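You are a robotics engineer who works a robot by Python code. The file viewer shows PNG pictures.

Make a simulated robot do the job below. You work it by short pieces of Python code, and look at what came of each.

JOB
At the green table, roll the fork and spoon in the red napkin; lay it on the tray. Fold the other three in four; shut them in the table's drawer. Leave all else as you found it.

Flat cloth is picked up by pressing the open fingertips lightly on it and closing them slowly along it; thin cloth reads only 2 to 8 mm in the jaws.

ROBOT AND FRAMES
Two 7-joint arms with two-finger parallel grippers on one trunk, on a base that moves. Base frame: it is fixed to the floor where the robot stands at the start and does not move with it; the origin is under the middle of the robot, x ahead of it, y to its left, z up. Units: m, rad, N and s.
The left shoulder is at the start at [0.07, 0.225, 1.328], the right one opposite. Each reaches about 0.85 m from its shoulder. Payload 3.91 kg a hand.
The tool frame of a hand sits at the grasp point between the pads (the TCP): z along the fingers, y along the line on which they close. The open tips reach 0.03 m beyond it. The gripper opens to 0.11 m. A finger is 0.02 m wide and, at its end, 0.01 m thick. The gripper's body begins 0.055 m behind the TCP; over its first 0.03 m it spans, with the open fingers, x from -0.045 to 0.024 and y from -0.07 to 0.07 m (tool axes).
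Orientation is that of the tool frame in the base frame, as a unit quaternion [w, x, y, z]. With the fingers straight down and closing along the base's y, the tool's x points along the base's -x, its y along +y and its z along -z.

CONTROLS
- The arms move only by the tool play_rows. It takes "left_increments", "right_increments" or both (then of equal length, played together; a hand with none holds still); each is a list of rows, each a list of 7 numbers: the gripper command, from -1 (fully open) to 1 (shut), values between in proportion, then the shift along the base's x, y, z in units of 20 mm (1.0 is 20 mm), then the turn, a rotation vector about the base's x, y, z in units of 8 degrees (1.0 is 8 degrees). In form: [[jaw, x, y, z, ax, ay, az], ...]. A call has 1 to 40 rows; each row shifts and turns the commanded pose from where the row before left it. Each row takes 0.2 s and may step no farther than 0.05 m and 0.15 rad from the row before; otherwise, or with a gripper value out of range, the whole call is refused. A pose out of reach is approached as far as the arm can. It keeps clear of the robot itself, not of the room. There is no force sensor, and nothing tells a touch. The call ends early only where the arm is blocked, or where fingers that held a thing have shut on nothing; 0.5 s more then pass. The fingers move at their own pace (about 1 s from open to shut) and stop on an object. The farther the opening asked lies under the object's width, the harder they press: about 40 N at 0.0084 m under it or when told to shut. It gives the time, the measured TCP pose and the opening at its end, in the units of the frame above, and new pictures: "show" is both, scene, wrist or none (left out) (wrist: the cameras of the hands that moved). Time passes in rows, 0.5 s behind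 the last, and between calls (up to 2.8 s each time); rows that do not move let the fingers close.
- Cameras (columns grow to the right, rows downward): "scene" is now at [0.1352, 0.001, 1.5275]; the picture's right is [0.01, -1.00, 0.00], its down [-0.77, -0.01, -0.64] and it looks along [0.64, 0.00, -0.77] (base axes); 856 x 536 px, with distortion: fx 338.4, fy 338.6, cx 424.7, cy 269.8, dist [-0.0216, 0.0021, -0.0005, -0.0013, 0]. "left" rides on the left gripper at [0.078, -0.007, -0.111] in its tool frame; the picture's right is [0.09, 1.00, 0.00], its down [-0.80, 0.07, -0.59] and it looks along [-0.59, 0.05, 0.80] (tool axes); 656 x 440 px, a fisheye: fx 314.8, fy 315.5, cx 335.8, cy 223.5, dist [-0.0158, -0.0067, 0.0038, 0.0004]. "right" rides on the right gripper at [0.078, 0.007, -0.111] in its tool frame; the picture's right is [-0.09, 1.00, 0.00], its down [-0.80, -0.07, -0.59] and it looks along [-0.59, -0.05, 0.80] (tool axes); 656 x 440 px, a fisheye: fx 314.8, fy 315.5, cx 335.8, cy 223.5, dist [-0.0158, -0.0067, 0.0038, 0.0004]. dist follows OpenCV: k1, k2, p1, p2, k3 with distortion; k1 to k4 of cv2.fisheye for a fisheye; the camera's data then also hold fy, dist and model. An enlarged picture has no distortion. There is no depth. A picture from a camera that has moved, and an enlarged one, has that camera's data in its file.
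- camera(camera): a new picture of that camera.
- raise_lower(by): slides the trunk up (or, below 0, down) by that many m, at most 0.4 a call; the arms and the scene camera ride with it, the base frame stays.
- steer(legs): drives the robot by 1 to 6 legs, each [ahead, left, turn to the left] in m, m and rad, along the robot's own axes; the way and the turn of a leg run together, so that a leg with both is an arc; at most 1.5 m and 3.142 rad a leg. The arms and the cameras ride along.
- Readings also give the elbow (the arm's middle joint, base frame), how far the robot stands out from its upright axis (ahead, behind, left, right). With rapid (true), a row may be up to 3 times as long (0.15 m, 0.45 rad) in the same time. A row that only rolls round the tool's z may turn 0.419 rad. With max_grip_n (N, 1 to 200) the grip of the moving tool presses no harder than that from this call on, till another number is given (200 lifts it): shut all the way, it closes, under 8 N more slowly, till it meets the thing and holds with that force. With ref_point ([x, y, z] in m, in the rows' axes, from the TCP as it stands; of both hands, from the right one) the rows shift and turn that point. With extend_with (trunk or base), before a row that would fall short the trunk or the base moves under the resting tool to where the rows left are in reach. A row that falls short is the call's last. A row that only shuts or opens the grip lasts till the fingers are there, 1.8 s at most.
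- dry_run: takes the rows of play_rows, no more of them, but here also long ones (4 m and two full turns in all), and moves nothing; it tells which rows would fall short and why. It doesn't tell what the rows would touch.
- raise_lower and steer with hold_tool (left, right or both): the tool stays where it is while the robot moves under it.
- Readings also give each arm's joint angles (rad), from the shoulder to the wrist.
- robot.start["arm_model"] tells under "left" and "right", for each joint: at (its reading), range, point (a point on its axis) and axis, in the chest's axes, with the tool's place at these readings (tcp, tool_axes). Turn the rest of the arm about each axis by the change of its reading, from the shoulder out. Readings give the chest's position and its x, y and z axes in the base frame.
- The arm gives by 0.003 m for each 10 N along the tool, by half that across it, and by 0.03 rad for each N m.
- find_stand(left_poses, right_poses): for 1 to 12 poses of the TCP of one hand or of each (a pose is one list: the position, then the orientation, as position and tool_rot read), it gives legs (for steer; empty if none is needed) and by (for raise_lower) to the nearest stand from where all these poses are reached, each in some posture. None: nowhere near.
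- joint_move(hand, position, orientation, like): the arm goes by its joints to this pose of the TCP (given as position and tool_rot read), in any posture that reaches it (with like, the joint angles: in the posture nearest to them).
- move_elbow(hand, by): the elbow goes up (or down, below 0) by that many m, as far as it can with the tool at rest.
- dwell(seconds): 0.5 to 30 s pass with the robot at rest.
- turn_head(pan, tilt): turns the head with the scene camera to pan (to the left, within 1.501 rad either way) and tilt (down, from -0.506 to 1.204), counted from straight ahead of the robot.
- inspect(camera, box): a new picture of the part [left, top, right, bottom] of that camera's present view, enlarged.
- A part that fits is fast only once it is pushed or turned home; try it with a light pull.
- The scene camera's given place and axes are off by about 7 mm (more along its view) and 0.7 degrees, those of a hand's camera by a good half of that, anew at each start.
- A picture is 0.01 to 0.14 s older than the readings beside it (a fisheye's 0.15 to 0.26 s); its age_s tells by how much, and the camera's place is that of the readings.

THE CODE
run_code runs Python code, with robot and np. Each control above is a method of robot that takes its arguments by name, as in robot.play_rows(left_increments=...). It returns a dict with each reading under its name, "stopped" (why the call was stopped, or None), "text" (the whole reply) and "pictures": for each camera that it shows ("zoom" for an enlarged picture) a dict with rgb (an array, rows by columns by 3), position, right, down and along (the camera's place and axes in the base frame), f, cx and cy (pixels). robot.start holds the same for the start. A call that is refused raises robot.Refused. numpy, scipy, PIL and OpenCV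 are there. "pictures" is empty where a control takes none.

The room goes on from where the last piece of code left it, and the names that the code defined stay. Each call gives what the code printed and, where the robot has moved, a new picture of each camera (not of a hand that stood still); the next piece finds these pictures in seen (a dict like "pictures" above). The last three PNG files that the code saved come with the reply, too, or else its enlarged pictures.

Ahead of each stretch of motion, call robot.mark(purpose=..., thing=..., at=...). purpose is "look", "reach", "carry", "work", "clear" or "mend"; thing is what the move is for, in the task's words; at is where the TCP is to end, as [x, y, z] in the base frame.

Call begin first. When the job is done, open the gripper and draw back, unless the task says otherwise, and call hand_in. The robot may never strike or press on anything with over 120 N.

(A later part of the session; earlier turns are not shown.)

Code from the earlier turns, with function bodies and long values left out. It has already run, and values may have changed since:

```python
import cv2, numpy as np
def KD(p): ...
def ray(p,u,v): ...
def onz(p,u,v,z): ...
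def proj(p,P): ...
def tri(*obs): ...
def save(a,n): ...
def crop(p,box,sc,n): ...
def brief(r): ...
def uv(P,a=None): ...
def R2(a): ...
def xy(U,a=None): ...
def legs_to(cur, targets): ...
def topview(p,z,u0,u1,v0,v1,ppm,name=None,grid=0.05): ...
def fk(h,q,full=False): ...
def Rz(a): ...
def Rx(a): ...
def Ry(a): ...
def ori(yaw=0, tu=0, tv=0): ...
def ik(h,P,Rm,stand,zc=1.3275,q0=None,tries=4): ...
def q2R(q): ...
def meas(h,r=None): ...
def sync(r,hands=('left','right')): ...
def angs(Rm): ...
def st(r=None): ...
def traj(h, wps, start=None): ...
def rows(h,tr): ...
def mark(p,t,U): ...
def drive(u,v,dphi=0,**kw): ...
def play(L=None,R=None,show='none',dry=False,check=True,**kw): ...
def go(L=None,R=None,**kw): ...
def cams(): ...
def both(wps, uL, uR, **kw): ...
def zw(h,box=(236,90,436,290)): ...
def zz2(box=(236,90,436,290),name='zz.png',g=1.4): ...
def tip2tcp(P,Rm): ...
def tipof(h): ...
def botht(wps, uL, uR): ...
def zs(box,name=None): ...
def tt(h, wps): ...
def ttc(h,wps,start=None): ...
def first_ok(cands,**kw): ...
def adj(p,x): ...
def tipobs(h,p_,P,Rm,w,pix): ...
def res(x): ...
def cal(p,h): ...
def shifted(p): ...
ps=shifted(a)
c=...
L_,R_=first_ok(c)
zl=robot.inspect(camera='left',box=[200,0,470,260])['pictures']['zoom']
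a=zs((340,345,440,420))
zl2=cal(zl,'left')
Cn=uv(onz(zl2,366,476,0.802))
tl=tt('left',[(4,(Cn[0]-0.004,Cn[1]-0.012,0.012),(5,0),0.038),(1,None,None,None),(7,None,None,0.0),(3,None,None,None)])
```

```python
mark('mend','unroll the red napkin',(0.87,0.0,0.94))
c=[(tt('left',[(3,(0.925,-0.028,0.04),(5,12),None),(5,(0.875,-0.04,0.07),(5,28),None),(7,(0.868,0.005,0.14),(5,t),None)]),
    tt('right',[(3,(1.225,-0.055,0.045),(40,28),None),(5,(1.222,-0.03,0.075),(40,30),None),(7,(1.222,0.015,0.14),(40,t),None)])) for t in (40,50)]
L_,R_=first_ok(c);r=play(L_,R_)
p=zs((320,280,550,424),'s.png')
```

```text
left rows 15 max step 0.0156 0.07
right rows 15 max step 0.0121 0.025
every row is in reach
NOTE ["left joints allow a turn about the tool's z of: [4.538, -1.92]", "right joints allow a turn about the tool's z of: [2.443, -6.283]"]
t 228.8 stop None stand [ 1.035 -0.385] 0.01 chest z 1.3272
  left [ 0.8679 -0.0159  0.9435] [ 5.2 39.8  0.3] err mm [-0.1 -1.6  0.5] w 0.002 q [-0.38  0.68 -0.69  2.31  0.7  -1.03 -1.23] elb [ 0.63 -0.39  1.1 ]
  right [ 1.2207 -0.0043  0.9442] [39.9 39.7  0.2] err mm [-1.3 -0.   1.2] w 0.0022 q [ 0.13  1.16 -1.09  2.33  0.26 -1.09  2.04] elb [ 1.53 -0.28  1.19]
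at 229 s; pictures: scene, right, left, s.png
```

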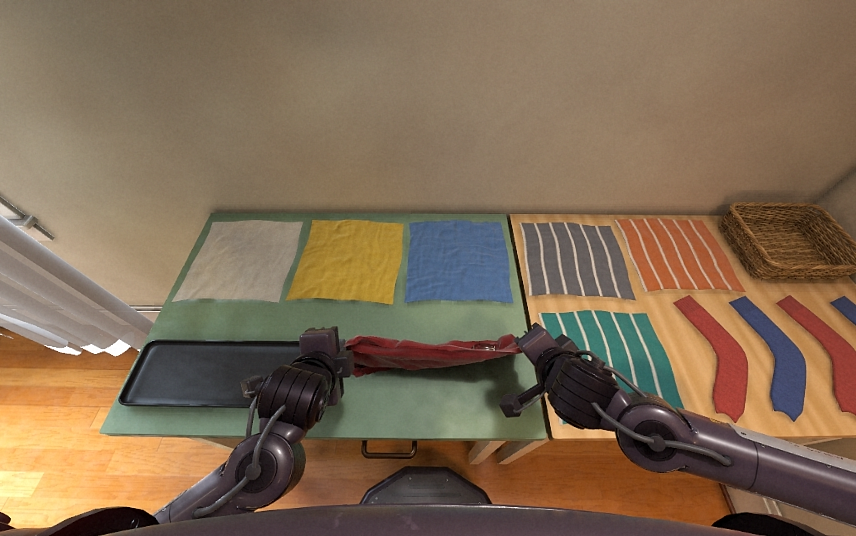

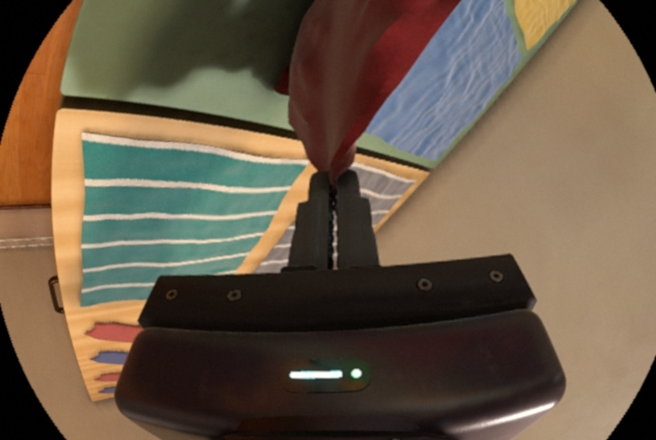

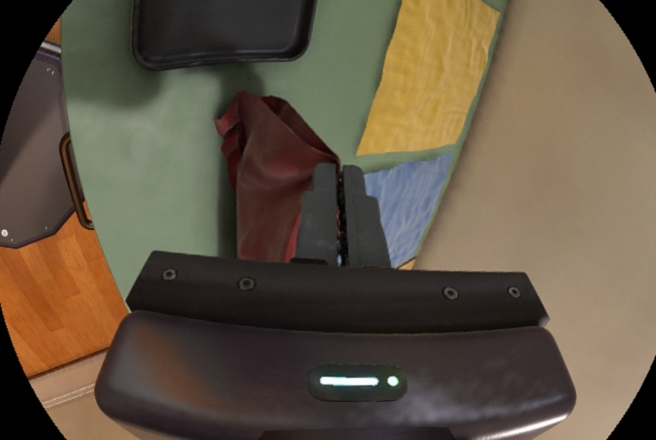

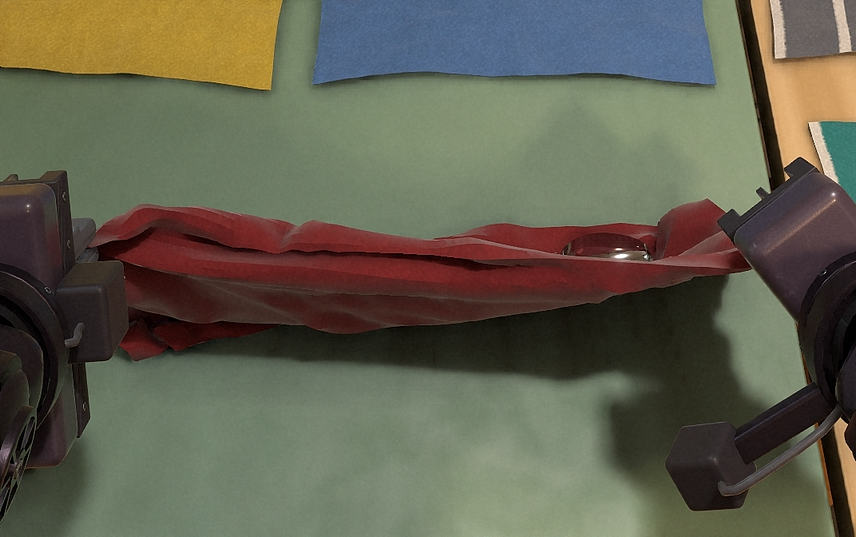

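```python
c=[(tt('left',[(5,(0.868,0.025,0.185),(5,t),None),(4,(0.868,0.012,0.222),(5,t),None)]),
    tt('right',[(5,(1.222,0.03,0.185),(40,t),None),(4,(1.222,0.015,0.222),(40,t),None)])) for t in (45,55)]
L_,R_=first_ok(c);r=play(L_,R_)
p=zs((320,280,550,424),'s.png')
```

```text
left rows 9 max step 0.011 0.017
right rows 9 max step 0.0112 0.017
every row is in reach
NOTE ["left joints allow a turn about the tool's z of: [2.618, 0.0]", "right joints allow a turn about the tool's z of: [0.0, 0.0]"]
t 233.8 stop None stand [ 1.035 -0.385] 0.01 chest z 1.3273
  left [ 0.8662 -0.0106  1.0236] [ 5.  44.8  0.3] err mm [-1.8 -1.4  0.4] w 0.002 q [ 0.39  1.01 -1.47  2.48  1.22 -1.24 -1.17] elb [ 0.56 -0.25  1.17]
  right [ 1.2198 -0.005   1.0233] [40.1 45.  -0.2] err mm [-2.2  1.2  0.1] w 0.0022 q [-0.47  0.58 -0.54  2.51  0.84 -1.08  0.8 ] elb [ 1.42 -0.41  1.09]
at 234 s; pictures: scene, right, left, s.png
```

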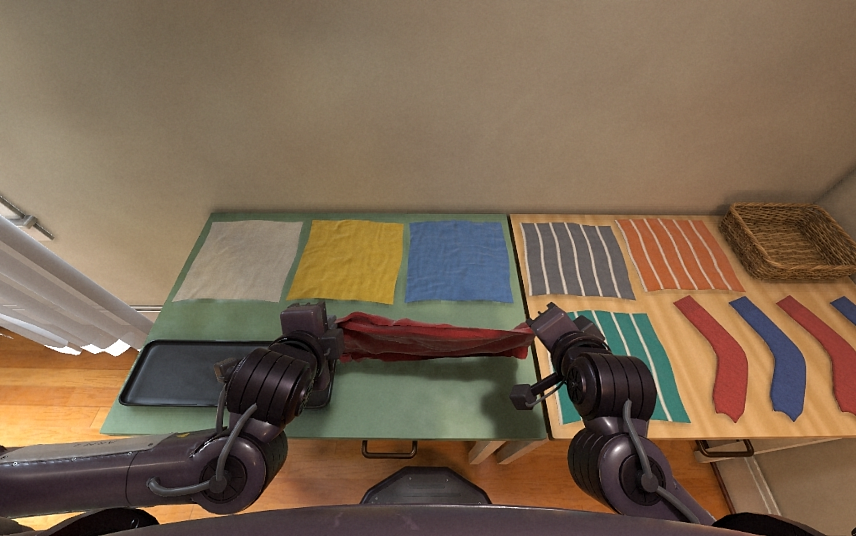

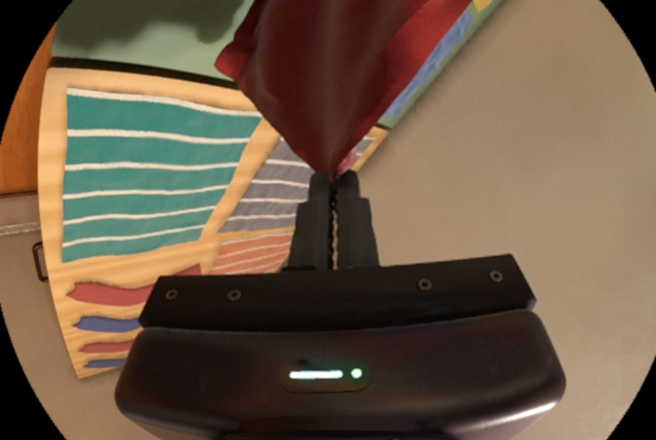

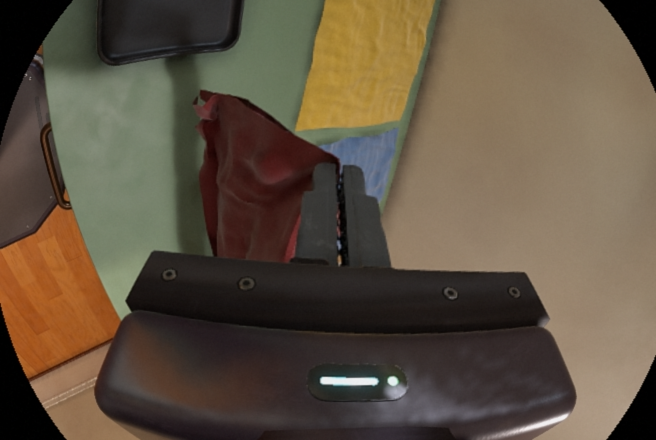

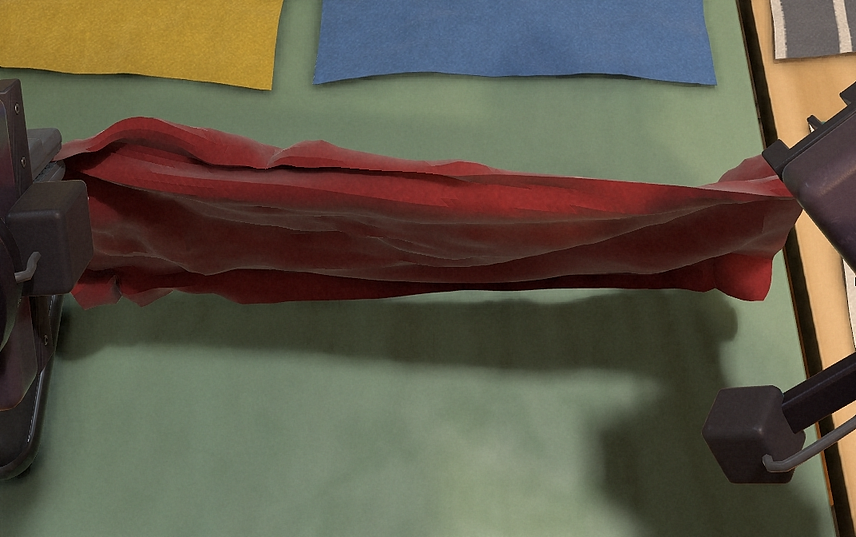

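```python
c=[(tt('left',[(2,(0.868,0.022,0.238),(5,t),None),(7,(0.868,0.125,0.238),(5,t),None)]),
    tt('right',[(2,(1.222,0.025,0.238),(40,t),None),(7,(1.222,0.125,0.238),(40,t),None)])) for t in (48,55)]
L_,R_=first_ok(c);r=play(L_,R_)
p=zs((320,260,550,404),'s.png')
save(np.clip(topview(shifted(p),0.785,0.82,1.28,-0.05,0.18,2400,None,0.02)*1.3,0,255),'t.png')
```

```text
left rows 9 max step 0.0216 0.026
right rows 9 max step 0.0209 0.026
right hand would fall short: row 1 (row 1: joint 4 at its end (1 is at the shoulder); short by 0.011 m and 0.035 rad; another posture of the arm reaches the last pose; with extend_with the robot looks for a place from which the rows are in reach)
left rows 9 max step 0.0224 0.087
right rows 9 max step 0.0217 0.087
left hand would fall short: row 2 (row 2: joint 3, 4, 5 at its end (1 is at the shoulder); short by 0.005 m and 0.087 rad; another posture of the arm reaches the last pose; with extend_with the robot looks for a place from which the rows are in reach)
right hand would fall short: row 1 (row 1: joint 4 at its end (1 is at the shoulder); short by 0.006 m and 0.035 rad; another posture of the arm reaches the last pose; with extend_with the robot looks for a place from which the rows are in reach)
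Traceback (most recent call last):
  File "code75", line 4, in <module>
    L_,R_=first_ok(c);r=play(L_,R_)
          ~~~~~~~~^^^
  File "code56", line 6, in first_ok
    raise RuntimeError('no candidate')
RuntimeError: no candidate
at 234 s; pictures: scene
```

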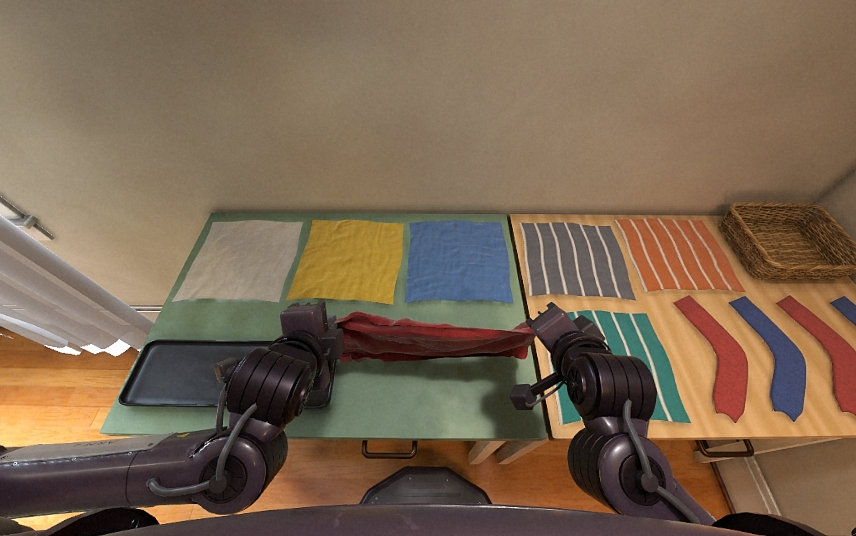

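```python
c=[(tt('left',[(3,(0.868,0.04,0.234),(5,t),None),(6,(0.868,0.125,0.238),(5,t),None)]),
    tt('right',[(3,(1.222,0.045,0.234),(40,t),None),(6,(1.222,0.125,0.238),(40,t),None)])) for t in (45,42)]
L_,R_=first_ok(c);r=play(L_,R_)
p=zs((320,260,550,404),'s.png')
save(np.clip(topview(shifted(p),0.785,0.82,1.28,-0.05,0.18,2400,None,0.02)*1.3,0,255),'t.png')
```

```text
left rows 9 max step 0.0168 0.0
right rows 9 max step 0.0152 0.0
every row is in reach
NOTE ["left joints allow a turn about the tool's z of: [3.84, -1.571]", "right joints allow a turn about the tool's z of: [1.047, -6.109]"]
t 237.1 stop None stand [ 1.035 -0.385] 0.01 chest z 1.3272
  left [0.8671 0.103  1.0391] [ 4.9 44.9  0.1] err mm [-0.9 -0.7 -0.1] w 0.002 q [-0.1   0.35 -0.43  2.24  0.43 -1.29 -1.37] elb [ 0.71 -0.33  1.04]
  right [1.2211 0.1048 1.0396] [40.2 45.  -0.1] err mm [-0.9  1.   0.4] w 0.0022 q [-0.18  0.19 -0.29  2.26  0.48 -1.26  0.74] elb [ 1.31 -0.34  1.03]
at 238 s; pictures: scene, right, left, s.png, t.png
```

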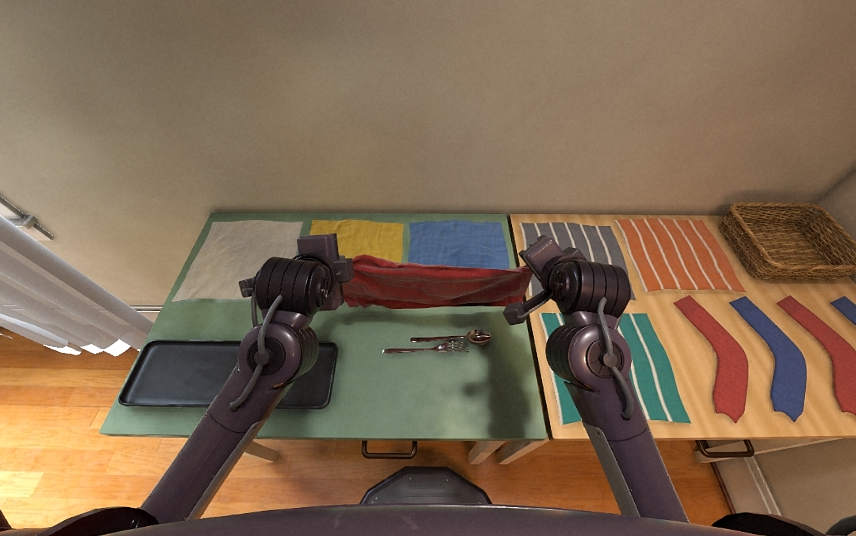

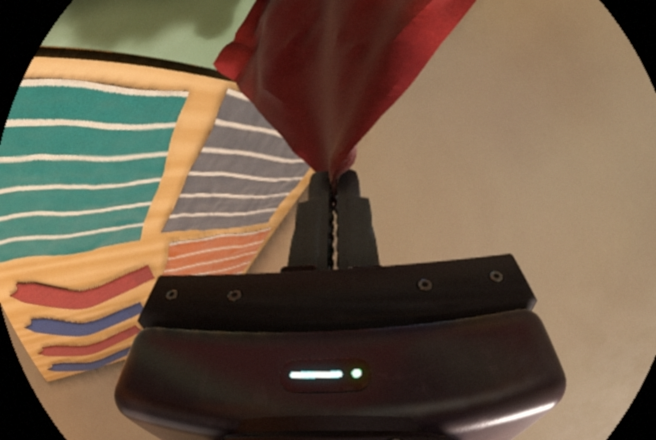

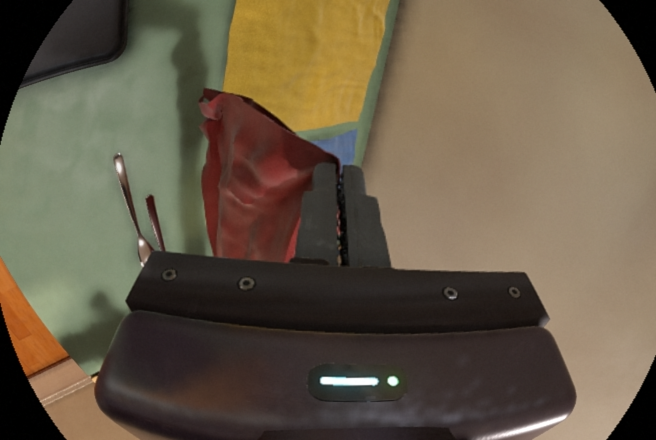

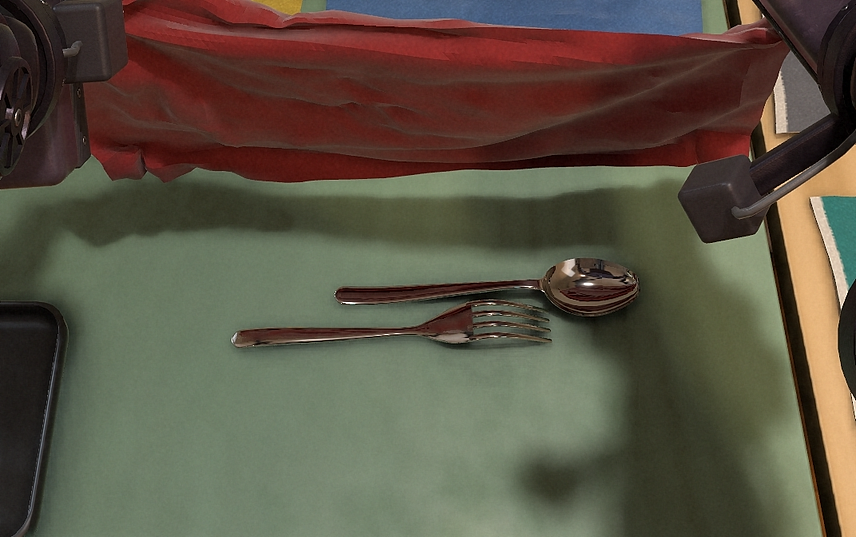

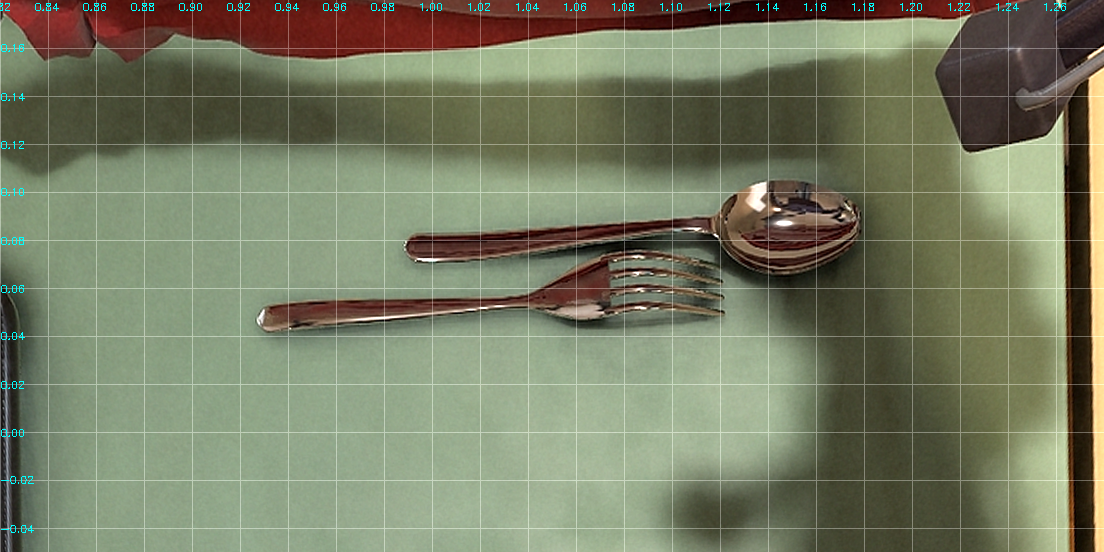

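```python
zl=robot.inspect(camera='left',box=[150,60,370,280])['pictures']['zoom'];save(np.clip(zl['rgb']*1.6,0,255),'zz.png')
a=zs((325,245,425,320));save(np.clip(a['rgb']*1.6,0,255),'s.png')
Wl=cal(seen['left'],'left');ps=shifted(p)
for a1,a2 in (((199,101),(106,179)),((199,121),(141,180)),((199,121),(165,182))):
    X,e=tri((Wl,*a1),(ps,*a2));print(uv(X),e)
PF=dict(seen);pF=p
```

```text
[0.8591 0.1068 0.8763] [0.001, 0.001]
[0.8781 0.1091 0.8713] [0.0009, 0.0009]
[0.8872 0.1195 0.8482] [0.0001, 0.0001]
at 239 s; pictures: zz.png, s.png
```

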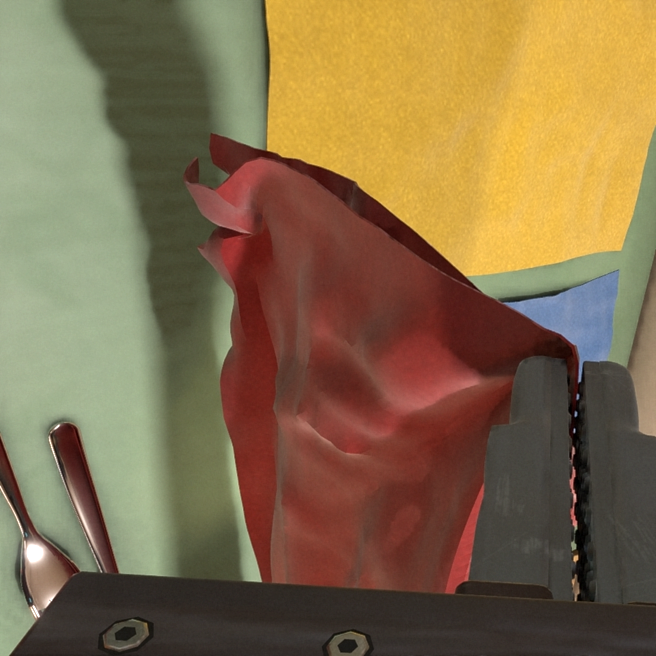

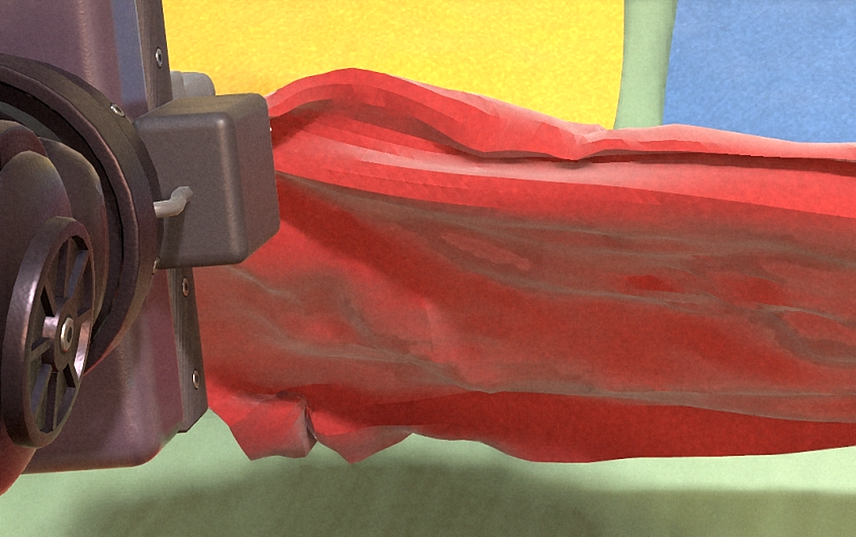

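```python
mark('mend','lay the red napkin flat',(0.868,-0.155,0.83))
def land(h,u,y,t):
    return tt(h,[(5,(u,0.135,0.168),(y,36),None),(5,(u,0.06,0.152),(y,32),None),(5,(u,-0.015,0.132),(y,28),None),(5,(u,-0.09,0.082),(y,t+4),None),(6,(u,-0.15,0.022),(y,t),None)])
c=[(land('left',0.866,5,t),land('right',1.222,40,t)) for t in (20,12,28)]
L_,R_=first_ok(c);r=play(L_,R_)
p=zs((320,300,550,444),'s.png')
save(np.clip(topview(shifted(p),0.785,0.82,1.28,-0.17,0.12,2400,None,0.02)*1.3,0,255),'t.png')
```

```text
left rows 26 max step 0.0195 0.031
right rows 26 max step 0.0195 0.031
every row is in reach
NOTE ["left joints allow a turn about the tool's z of: [4.014, -1.745]", "right joints allow a turn about the tool's z of: [0.873, -5.934]"]
t 244.6 stop None stand [ 1.035 -0.385] 0.01 chest z 1.3274
  left [ 0.8644 -0.1623  0.8309] [ 5.  19.7  0.3] err mm [-1.6 -2.   0.7] w 0.002 q [-0.76  0.58 -0.57  2.2   0.52 -0.97 -1.19] elb [ 0.66 -0.48  1.13]
  right [ 1.2215 -0.1607  0.8315] [40.  19.8 -0. ] err mm [-0.5 -0.5  1.3] w 0.0022 q [-0.96  0.21 -0.26  2.22  0.33 -0.89  0.89] elb [ 1.32 -0.54  1.14]
at 245 s; pictures: scene, right, left, s.png, t.png
```

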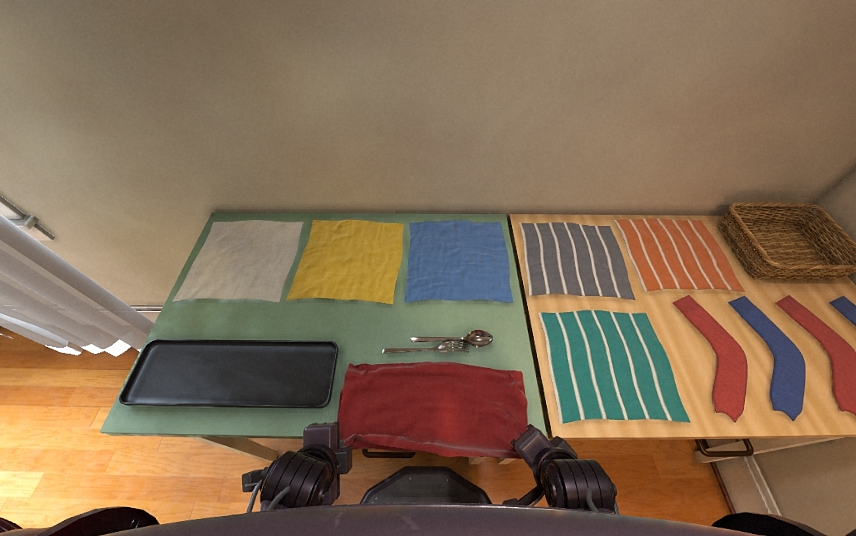

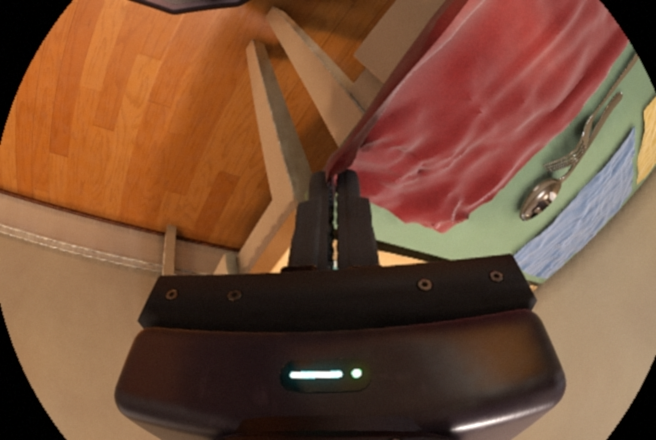

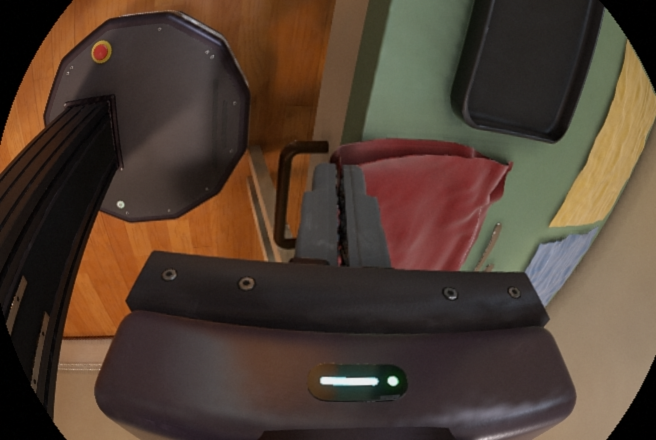

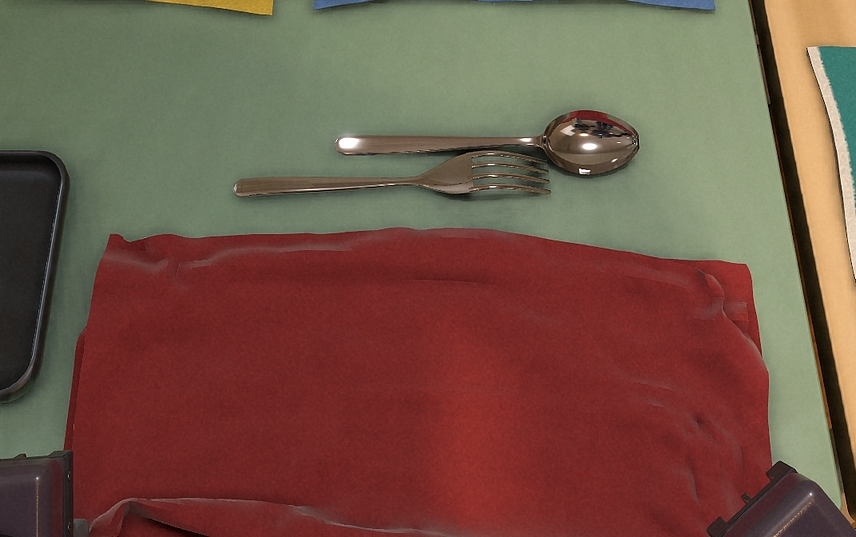

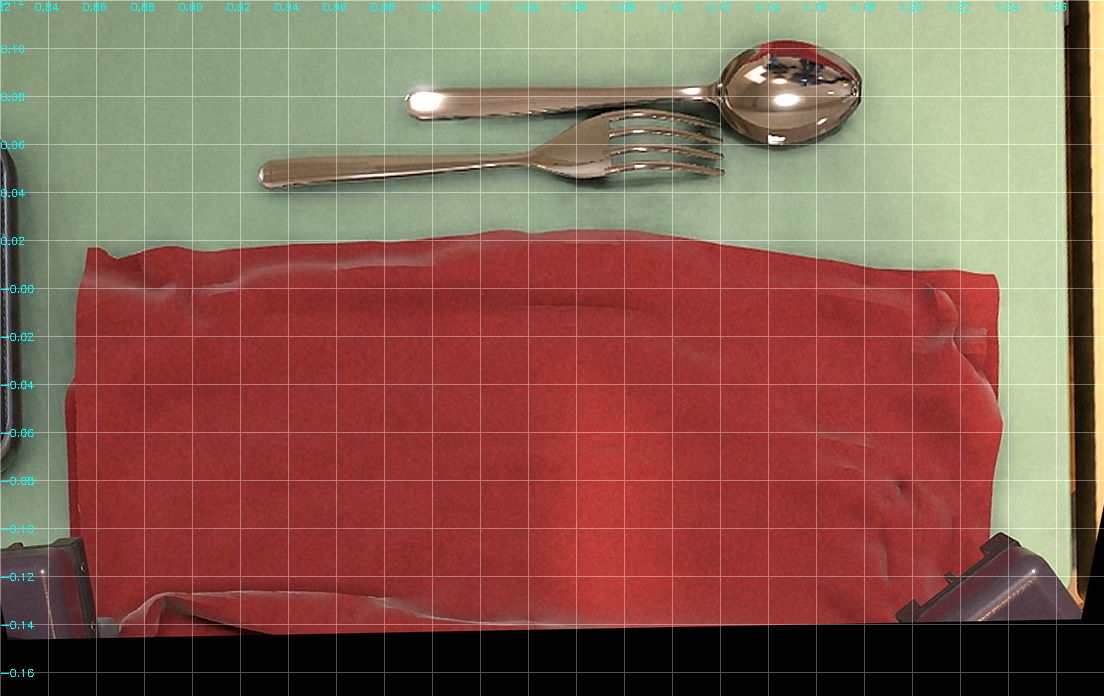

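```python
mark('reach','fork',(1.01,0.051,0.81))
c=[(tt('left',[(2,(0.866,-0.152,0.008),(5,20),None),(2,None,None,0.024),(2,None,None,None),(3,(0.866,-0.158,0.05),(5,18),None),(8,(1.0,0.04,0.05),(3,t),0.018),(3,(1.01,0.051,0.028),(3,0),None)]),None) for t in (4,10)]
L_,R_=first_ok(c);r=play(L_,R_)
Wl=cams()['left']
save(np.clip(topview(Wl,0.784,0.90,1.08,-0.04,0.11,5000,None,0.01)*1.4,0,255),'t.png')
p=zs((320,300,550,470),'s.png')
```

```text
left rows 20 max step 0.0435 0.031
every row is in reach
NOTE ["left joints allow a turn about the tool's z of: [3.142, -1.571]"]
t 249.6 stop None stand [ 1.035 -0.385] 0.01 chest z 1.3274
  left [1.0096 0.0497 0.8381] [3.1 0.1 0.5] err mm [-0.4 -1.3  0.1] w 0.018 q [ 0.12 -0.05 -0.59  1.48  0.36 -1.62 -1.3 ] elb [ 0.84 -0.26  1.03]
  right [ 1.2219 -0.16    0.8312] [40.  19.7  0.1] err mm [-0.1  0.3  1. ] w 0.0022 q [-0.96  0.21 -0.27  2.22  0.33 -0.89  0.89] elb [ 1.32 -0.54  1.14]
at 250 s; pictures: scene, left, t.png, s.png
```

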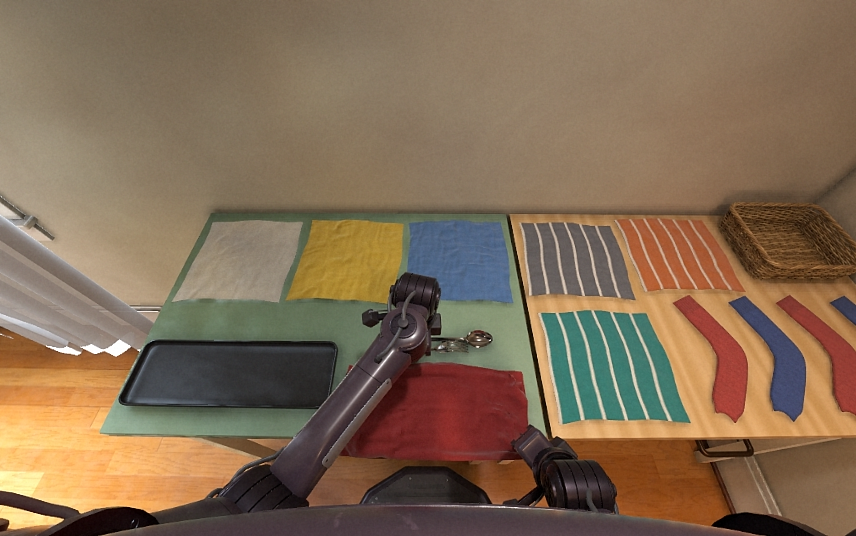

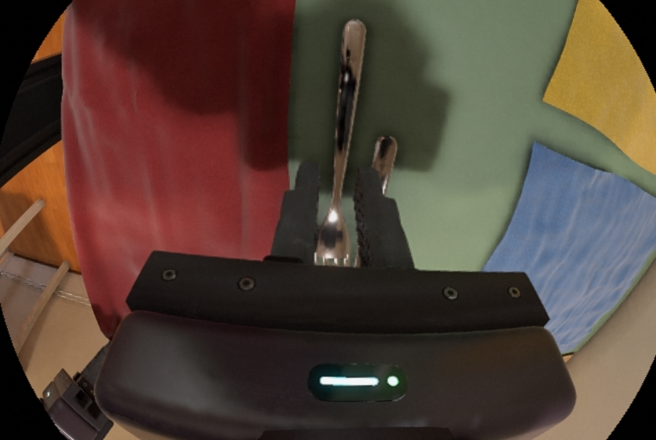

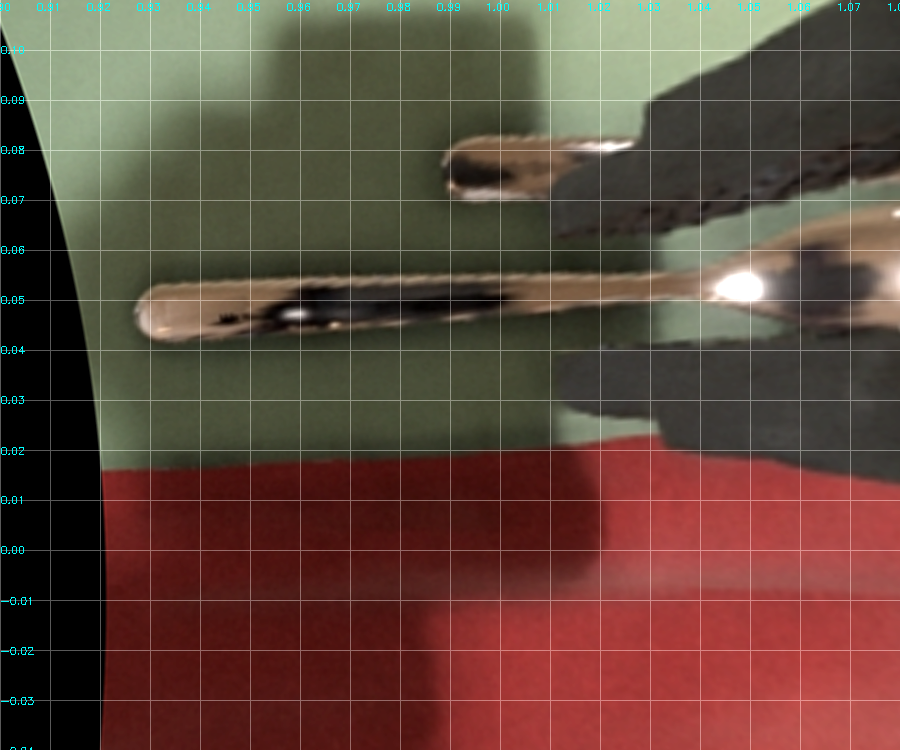

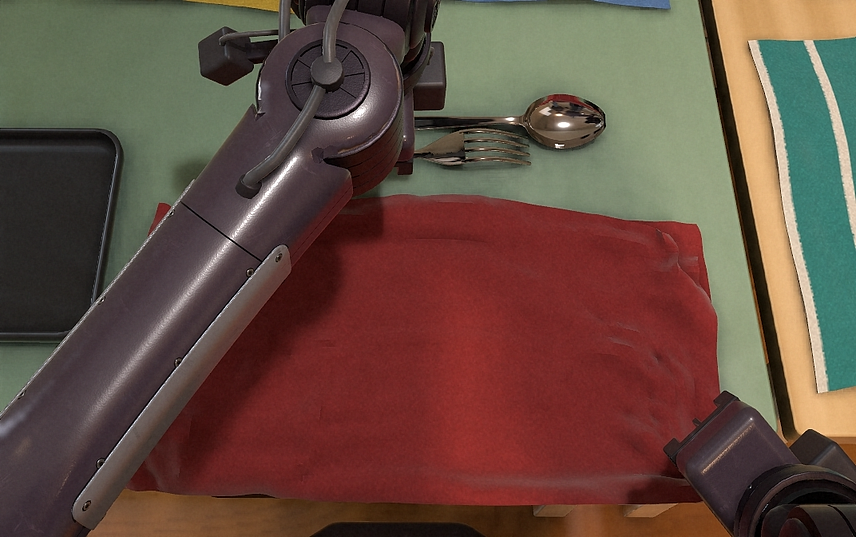

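```python
tl=tt('left',[(3,(1.012,0.052,0.006),(3,0),0.017),(2,(1.012,0.052,-0.0002),None,None),(1,None,None,None),(1,None,None,0.0)])
r=go(tl,None,max_grip_n=30)
if r['left_grip_width']>0.004:
    mark('carry','fork',(1.013,-0.043,0.814))
    cs=[]
    for t in (0,8,15):
        cs.append((tt('left',[(3,(1.01,0.047,0.035),(3,t*0.5),None),(11,(0.99,0.0,0.055),(92,t),None),(11,(1.008,-0.04,0.04),(180,0),None)]),None))
    L_,R_=first_ok(cs);r=play(L_,R_)
p=zs((320,300,550,470),'s.png')
```

```text
left rows 7 max step 0.0092 0.0
every row is in reach
NOTE ["left joints allow a turn about the tool's z of: [4.538, -0.524]"]
t 251.7 stop None stand [ 1.035 -0.385] 0.01 chest z 1.3274
  left [1.0121 0.0505 0.8105] [ 3.1 -0.1  0.2] err mm [ 0.1 -1.5  0.7] w 0.0072 q [ 0.12 -0.08 -0.56  1.4   0.34 -1.54 -1.3 ] elb [ 0.84 -0.26  1.03]
  right [ 1.222  -0.1599  0.8311] [40.  19.7  0.1] err mm [0.  0.4 0.9] w 0.0022 q [-0.96  0.21 -0.27  2.22  0.33 -0.89  0.89] elb [ 1.32 -0.54  1.14]
left rows 25 max step 0.0145 0.141
left hand would fall short: row 17, 18, 19, 20, 21, 22, 23, 24, 25 (row 17: joint 5, 7 at its end (1 is at the shoulder); short by 0.004 m and 0.14 rad; another posture of the arm reaches the last pose; with extend_with the robot looks for a place from which the rows are in reach)
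left rows 25 max step 0.0146 0.141
every row is in reach
NOTE ["left joints allow a turn about the tool's z of: [1.745, -1.745]"]
t 257.0 stop None stand [ 1.035 -0.385] 0.01 chest z 1.3273
  left [ 1.0078 -0.0407  0.8508] [179.9   0.1  -0. ] err mm [-0.2 -0.7  0.8] w 0.0072 q [ 0.1   0.13 -0.99  1.69  1.21 -1.74  1.35] elb [ 0.79 -0.27  1.03]
  right [ 1.2221 -0.1598  0.8312] [40.  19.7  0.1] err mm [0.1 0.5 1. ] w 0.0022 q [-0.96  0.21 -0.27  2.22  0.33 -0.89  0.89] elb [ 1.32 -0.54  1.14]
at 257 s; pictures: scene, left, s.png
```

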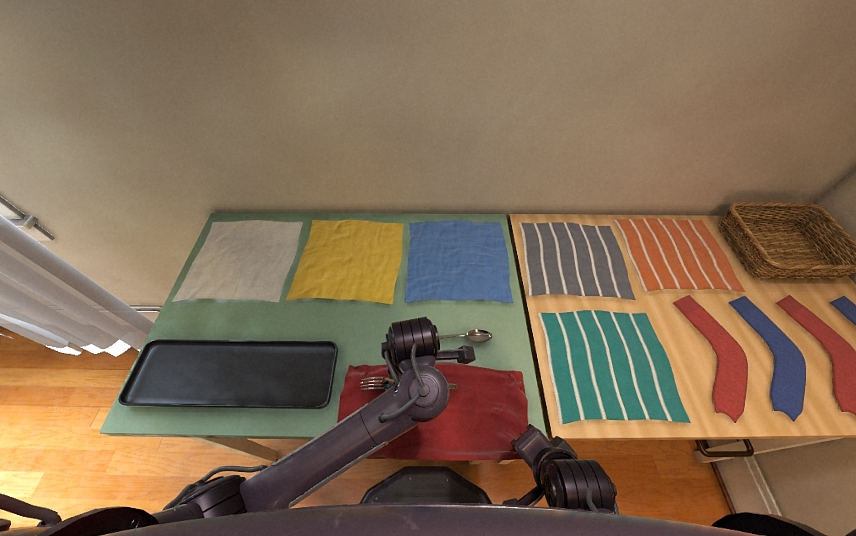

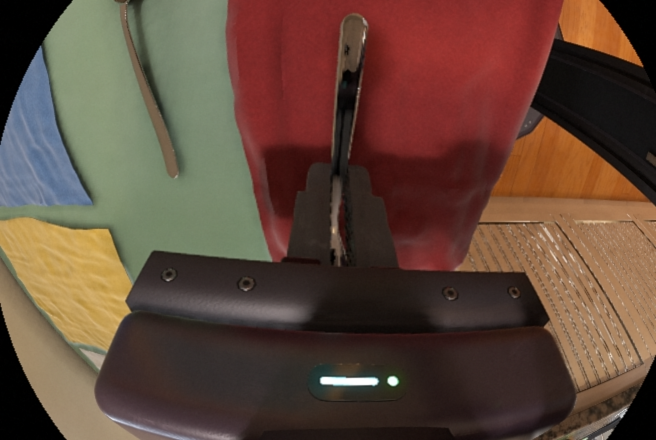

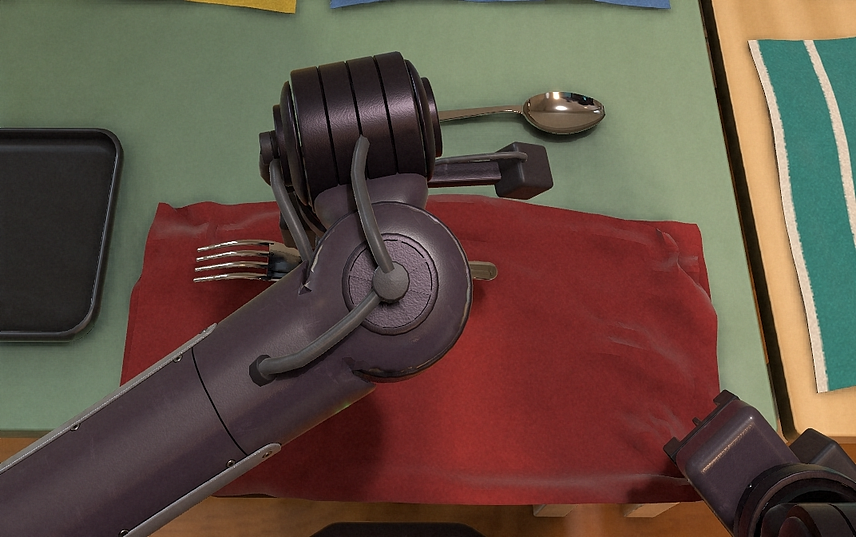

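```python
tl=tt('left',[(4,(1.012,-0.042,0.008),(180,0),None),(2,(1.012,-0.042,0.003),None,None),(1,None,None,None),(1,None,None,0.02)])
r=go(tl,None)
mark('reach','spoon',(1.11,0.085,0.812))
cs=[]
for t in (6,12,20):
    tl=tt('left',[(3,(1.01,-0.04,0.04),(180,t*0.4),None),(12,(0.90,0.0,0.05),(92,t),0.028),(3,(0.885,0.008,0.04),(90,0),None)])
    tr=tt('right',[(2,(1.222,-0.152,0.008),(40,20),None),(2,None,None,0.024),(2,None,None,None),(3,(1.222,-0.155,0.05),(45,20),None),(10,(1.17,0.02,0.06),(120,t+10),0.03),(8,(1.11,0.085,0.04),(182,0),None)])
    cs.append((tl,tr))
L_,R_=first_ok(cs);r=play(L_,R_)
Wr=cams()['right']
save(np.clip(topview(Wr,0.79,1.04,1.22,0.02,0.14,5000,None,0.01)*1.4,0,255),'t.png')
p=zs((320,300,550,470),'s.png')
```

```text
left rows 8 max step 0.011 0.0
every row is in reach
NOTE ["left joints allow a turn about the tool's z of: [6.283, -2.094]"]
t 258.9 stop None stand [ 1.035 -0.385] 0.01 chest z 1.3273
  left [ 1.0123 -0.0433  0.8136] [-180.    -0.1    0. ] err mm [ 0.3 -1.3  0.6] w 0.0201 q [-0.02 -0.01 -0.84  1.57  1.16 -1.55  1.24] elb [ 0.83 -0.31  1.03]
  right [ 1.2221 -0.1598  0.8312] [40.  19.7  0.1] err mm [0.1 0.5 1. ] w 0.0022 q [-0.96  0.21 -0.27  2.22  0.33 -0.89  0.89] elb [ 1.32 -0.54  1.14]
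left rows 27 max step 0.0157 0.128
right rows 27 max step 0.0248 0.139
every row is in reach
NOTE ["left joints allow a turn about the tool's z of: [0.0, -3.665]", "right joints allow a turn about the tool's z of: [0.698, -2.967]"]
t 265.4 stop None stand [ 1.035 -0.385] 0.01 chest z 1.3275
  left [0.8839 0.0067 0.8509] [90.4 -0.2  0. ] err mm [-1.1 -1.3  0.9] w 0.0291 q [-0.16  0.07 -0.3   1.83  0.21 -1.66  0.09] elb [ 0.79 -0.34  1.03]
  right [1.1086 0.0859 0.8514] [-177.8   -0.    -0.1] err mm [-1.4  0.9  1.4] w 0.0302 q [ 0.17 -0.09 -0.2   1.46 -0.67 -1.66 -0.72] elb [ 1.23 -0.24  1.04]
at 265 s; pictures: scene, right, left, t.png, s.png
```

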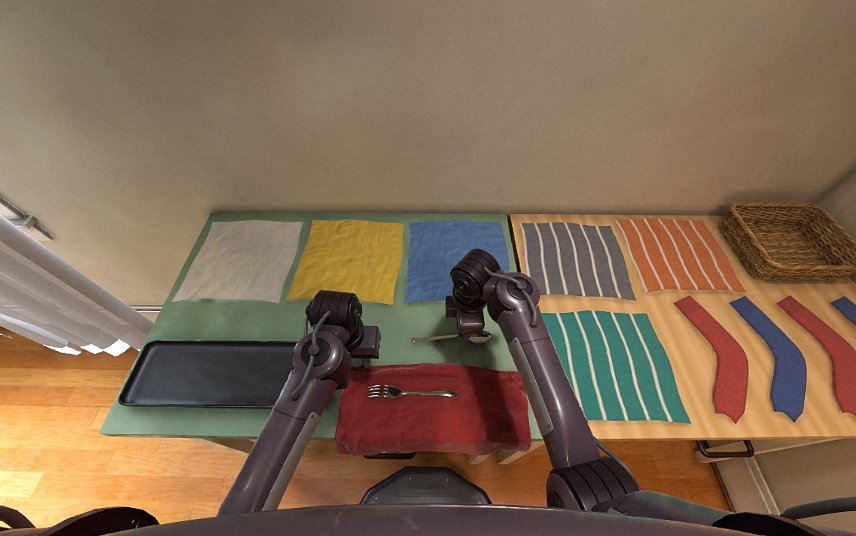

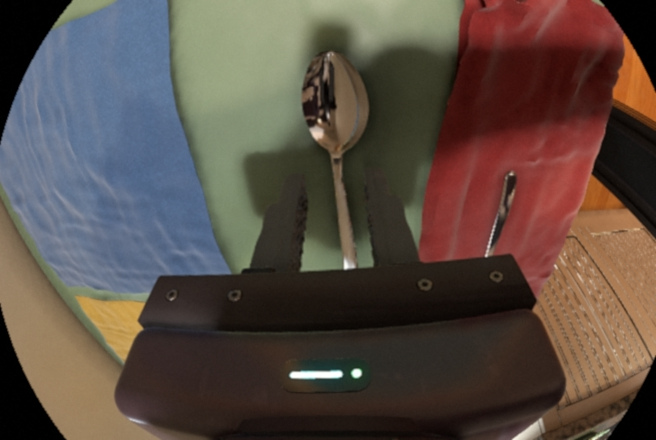

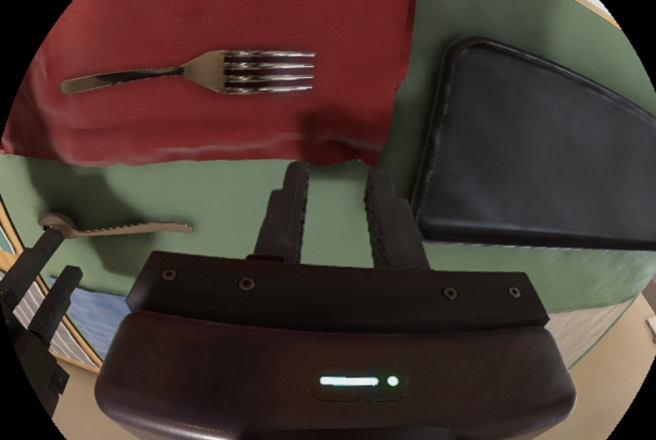

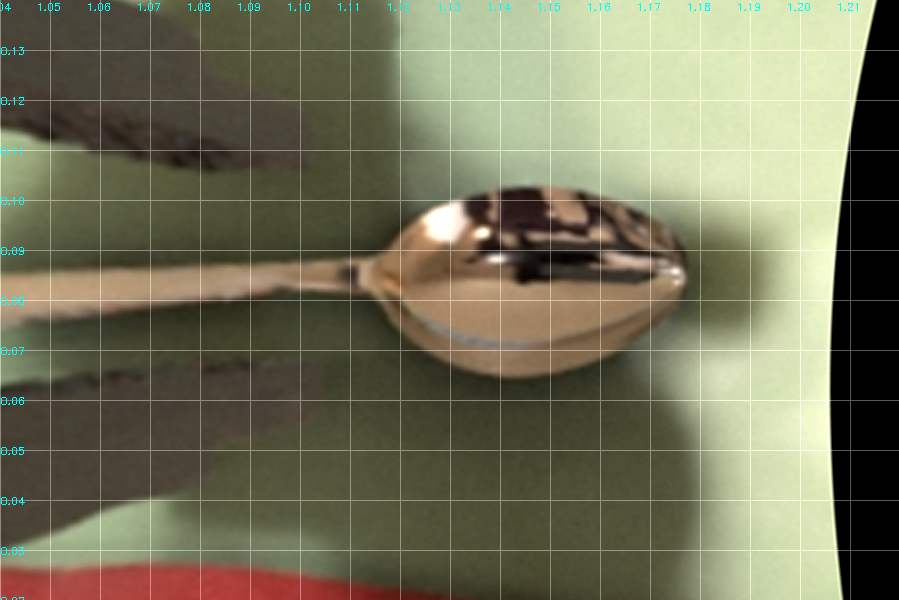

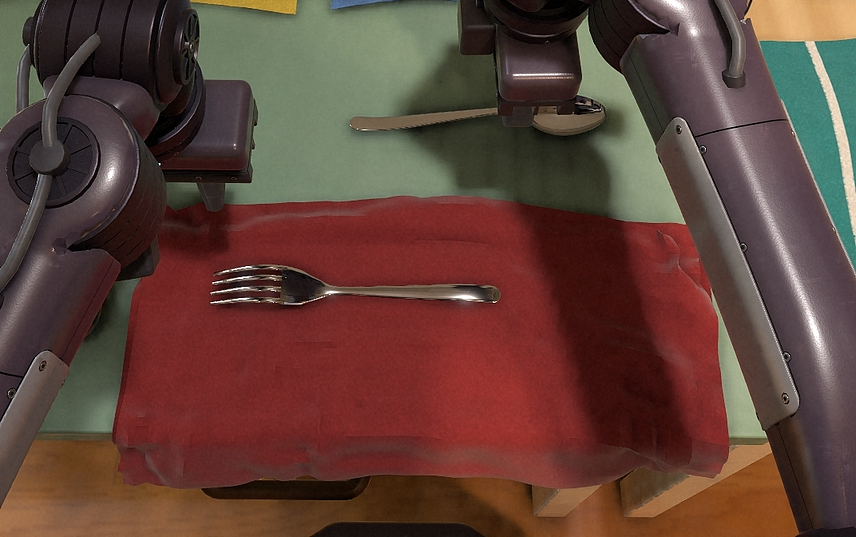

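```python
save(np.clip(topview(shifted(p),0.788,0.82,1.28,-0.19,0.12,2200,None,0.02)*1.3,0,255),'t0.png')
tr=tt('right',[(4,(1.10,0.0845,0.006),(183,0),0.026),(2,(1.10,0.0845,0.001),None,None),(1,None,None,None),(1,None,None,0.0)])
r=go(None,tr,max_grip_n=25)
if r['right_grip_width']>0.003:
    mark('carry','spoon',(1.115,-0.059,0.814))
    cs=[(None,tt('right',[(3,(1.10,0.075,0.032),(183,t),None),(6,(1.115,-0.05,0.034),(178,t),None),(3,(1.115,-0.059,0.012),(178,0),None),(2,(1.115,-0.059,0.004),None,None),(1,None,None,None),(1,None,None,0.016)])) for t in (0,6,12)]
    L_,R_=first_ok(cs);r=play(L_,R_)
    mark('reach','far corners of the red napkin',(1.2,0.005,0.81))
    cs=[(None,tt('right',[(3,(1.115,-0.056,0.04),(178,t*0.5),None),(8,(1.17,0.0,0.05),(120,t),0.028),(4,(1.2,0.003,0.04),(88,0),None)])) for t in (8,14,20)]
    L_,R_=first_ok(cs);r=play(L_,R_)
p=zs((320,300,550,470),'s.png')
save(np.clip(topview(shifted(p),0.788,0.82,1.28,-0.19,0.12,2200,None,0.02)*1.3,0,255),'t.png')
```

```text
right rows 8 max step 0.0123 0.004
every row is in reach
NOTE ["right joints allow a turn about the tool's z of: [2.967, -4.363]"]
t 268.8 stop None stand [ 1.035 -0.385] 0.01 chest z 1.3274
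  left [0.8838 0.007  0.8508] [90.4 -0.2  0. ] err mm [-1.2 -1.   0.8] w 0.0291 q [-0.16  0.07 -0.3   1.83  0.21 -1.66  0.09] elb [ 0.79 -0.34  1.03]
  right [1.0985 0.0852 0.812 ] [-176.8   -0.1   -0.3] err mm [-1.5  0.7  1. ] w 0.0053 q [ 0.2  -0.03 -0.3   1.33 -0.63 -1.52 -0.69] elb [ 1.24 -0.23  1.04]
right rows 16 max step 0.0281 0.015
every row is in reach
NOTE ["right joints allow a turn about the tool's z of: [5.236, -3.142]"]
t 272.3 stop None stand [ 1.035 -0.385] 0.01 chest z 1.3275
  left [0.8839 0.0069 0.8508] [90.4 -0.2  0. ] err mm [-1.1 -1.1  0.8] w 0.0291 q [-0.15  0.07 -0.29  1.83  0.21 -1.66  0.09] elb [ 0.79 -0.34  1.03]
  right [ 1.114  -0.0577  0.8149] [178.1  -0.   -0.1] err mm [-1.   1.3  0.9] w 0.0164 q [-0.23  0.11 -0.36  1.81 -0.65 -1.55 -0.5 ] elb [ 1.29 -0.36  1.03]
right rows 15 max step 0.0154 0.144
every row is in reach
NOTE ["right joints allow a turn about the tool's z of: [3.665, 0.0]"]
t 275.8 stop None stand [ 1.035 -0.385] 0.01 chest z 1.3274
  left [0.884  0.007  0.8508] [90.4 -0.2  0. ] err mm [-1.  -1.   0.8] w 0.0291 q [-0.15  0.07 -0.3   1.83  0.21 -1.66  0.09] elb [ 0.79 -0.34  1.03]
  right [1.1994 0.0037 0.8504] [88.  -0.1 -0.1] err mm [-0.6  0.7  0.4] w 0.0264 q [-0.2   0.03 -0.17  1.86 -0.04 -1.66  0.26] elb [ 1.27 -0.35  1.03]
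at 276 s; pictures: scene, right, t0.png, s.png, t.png
```

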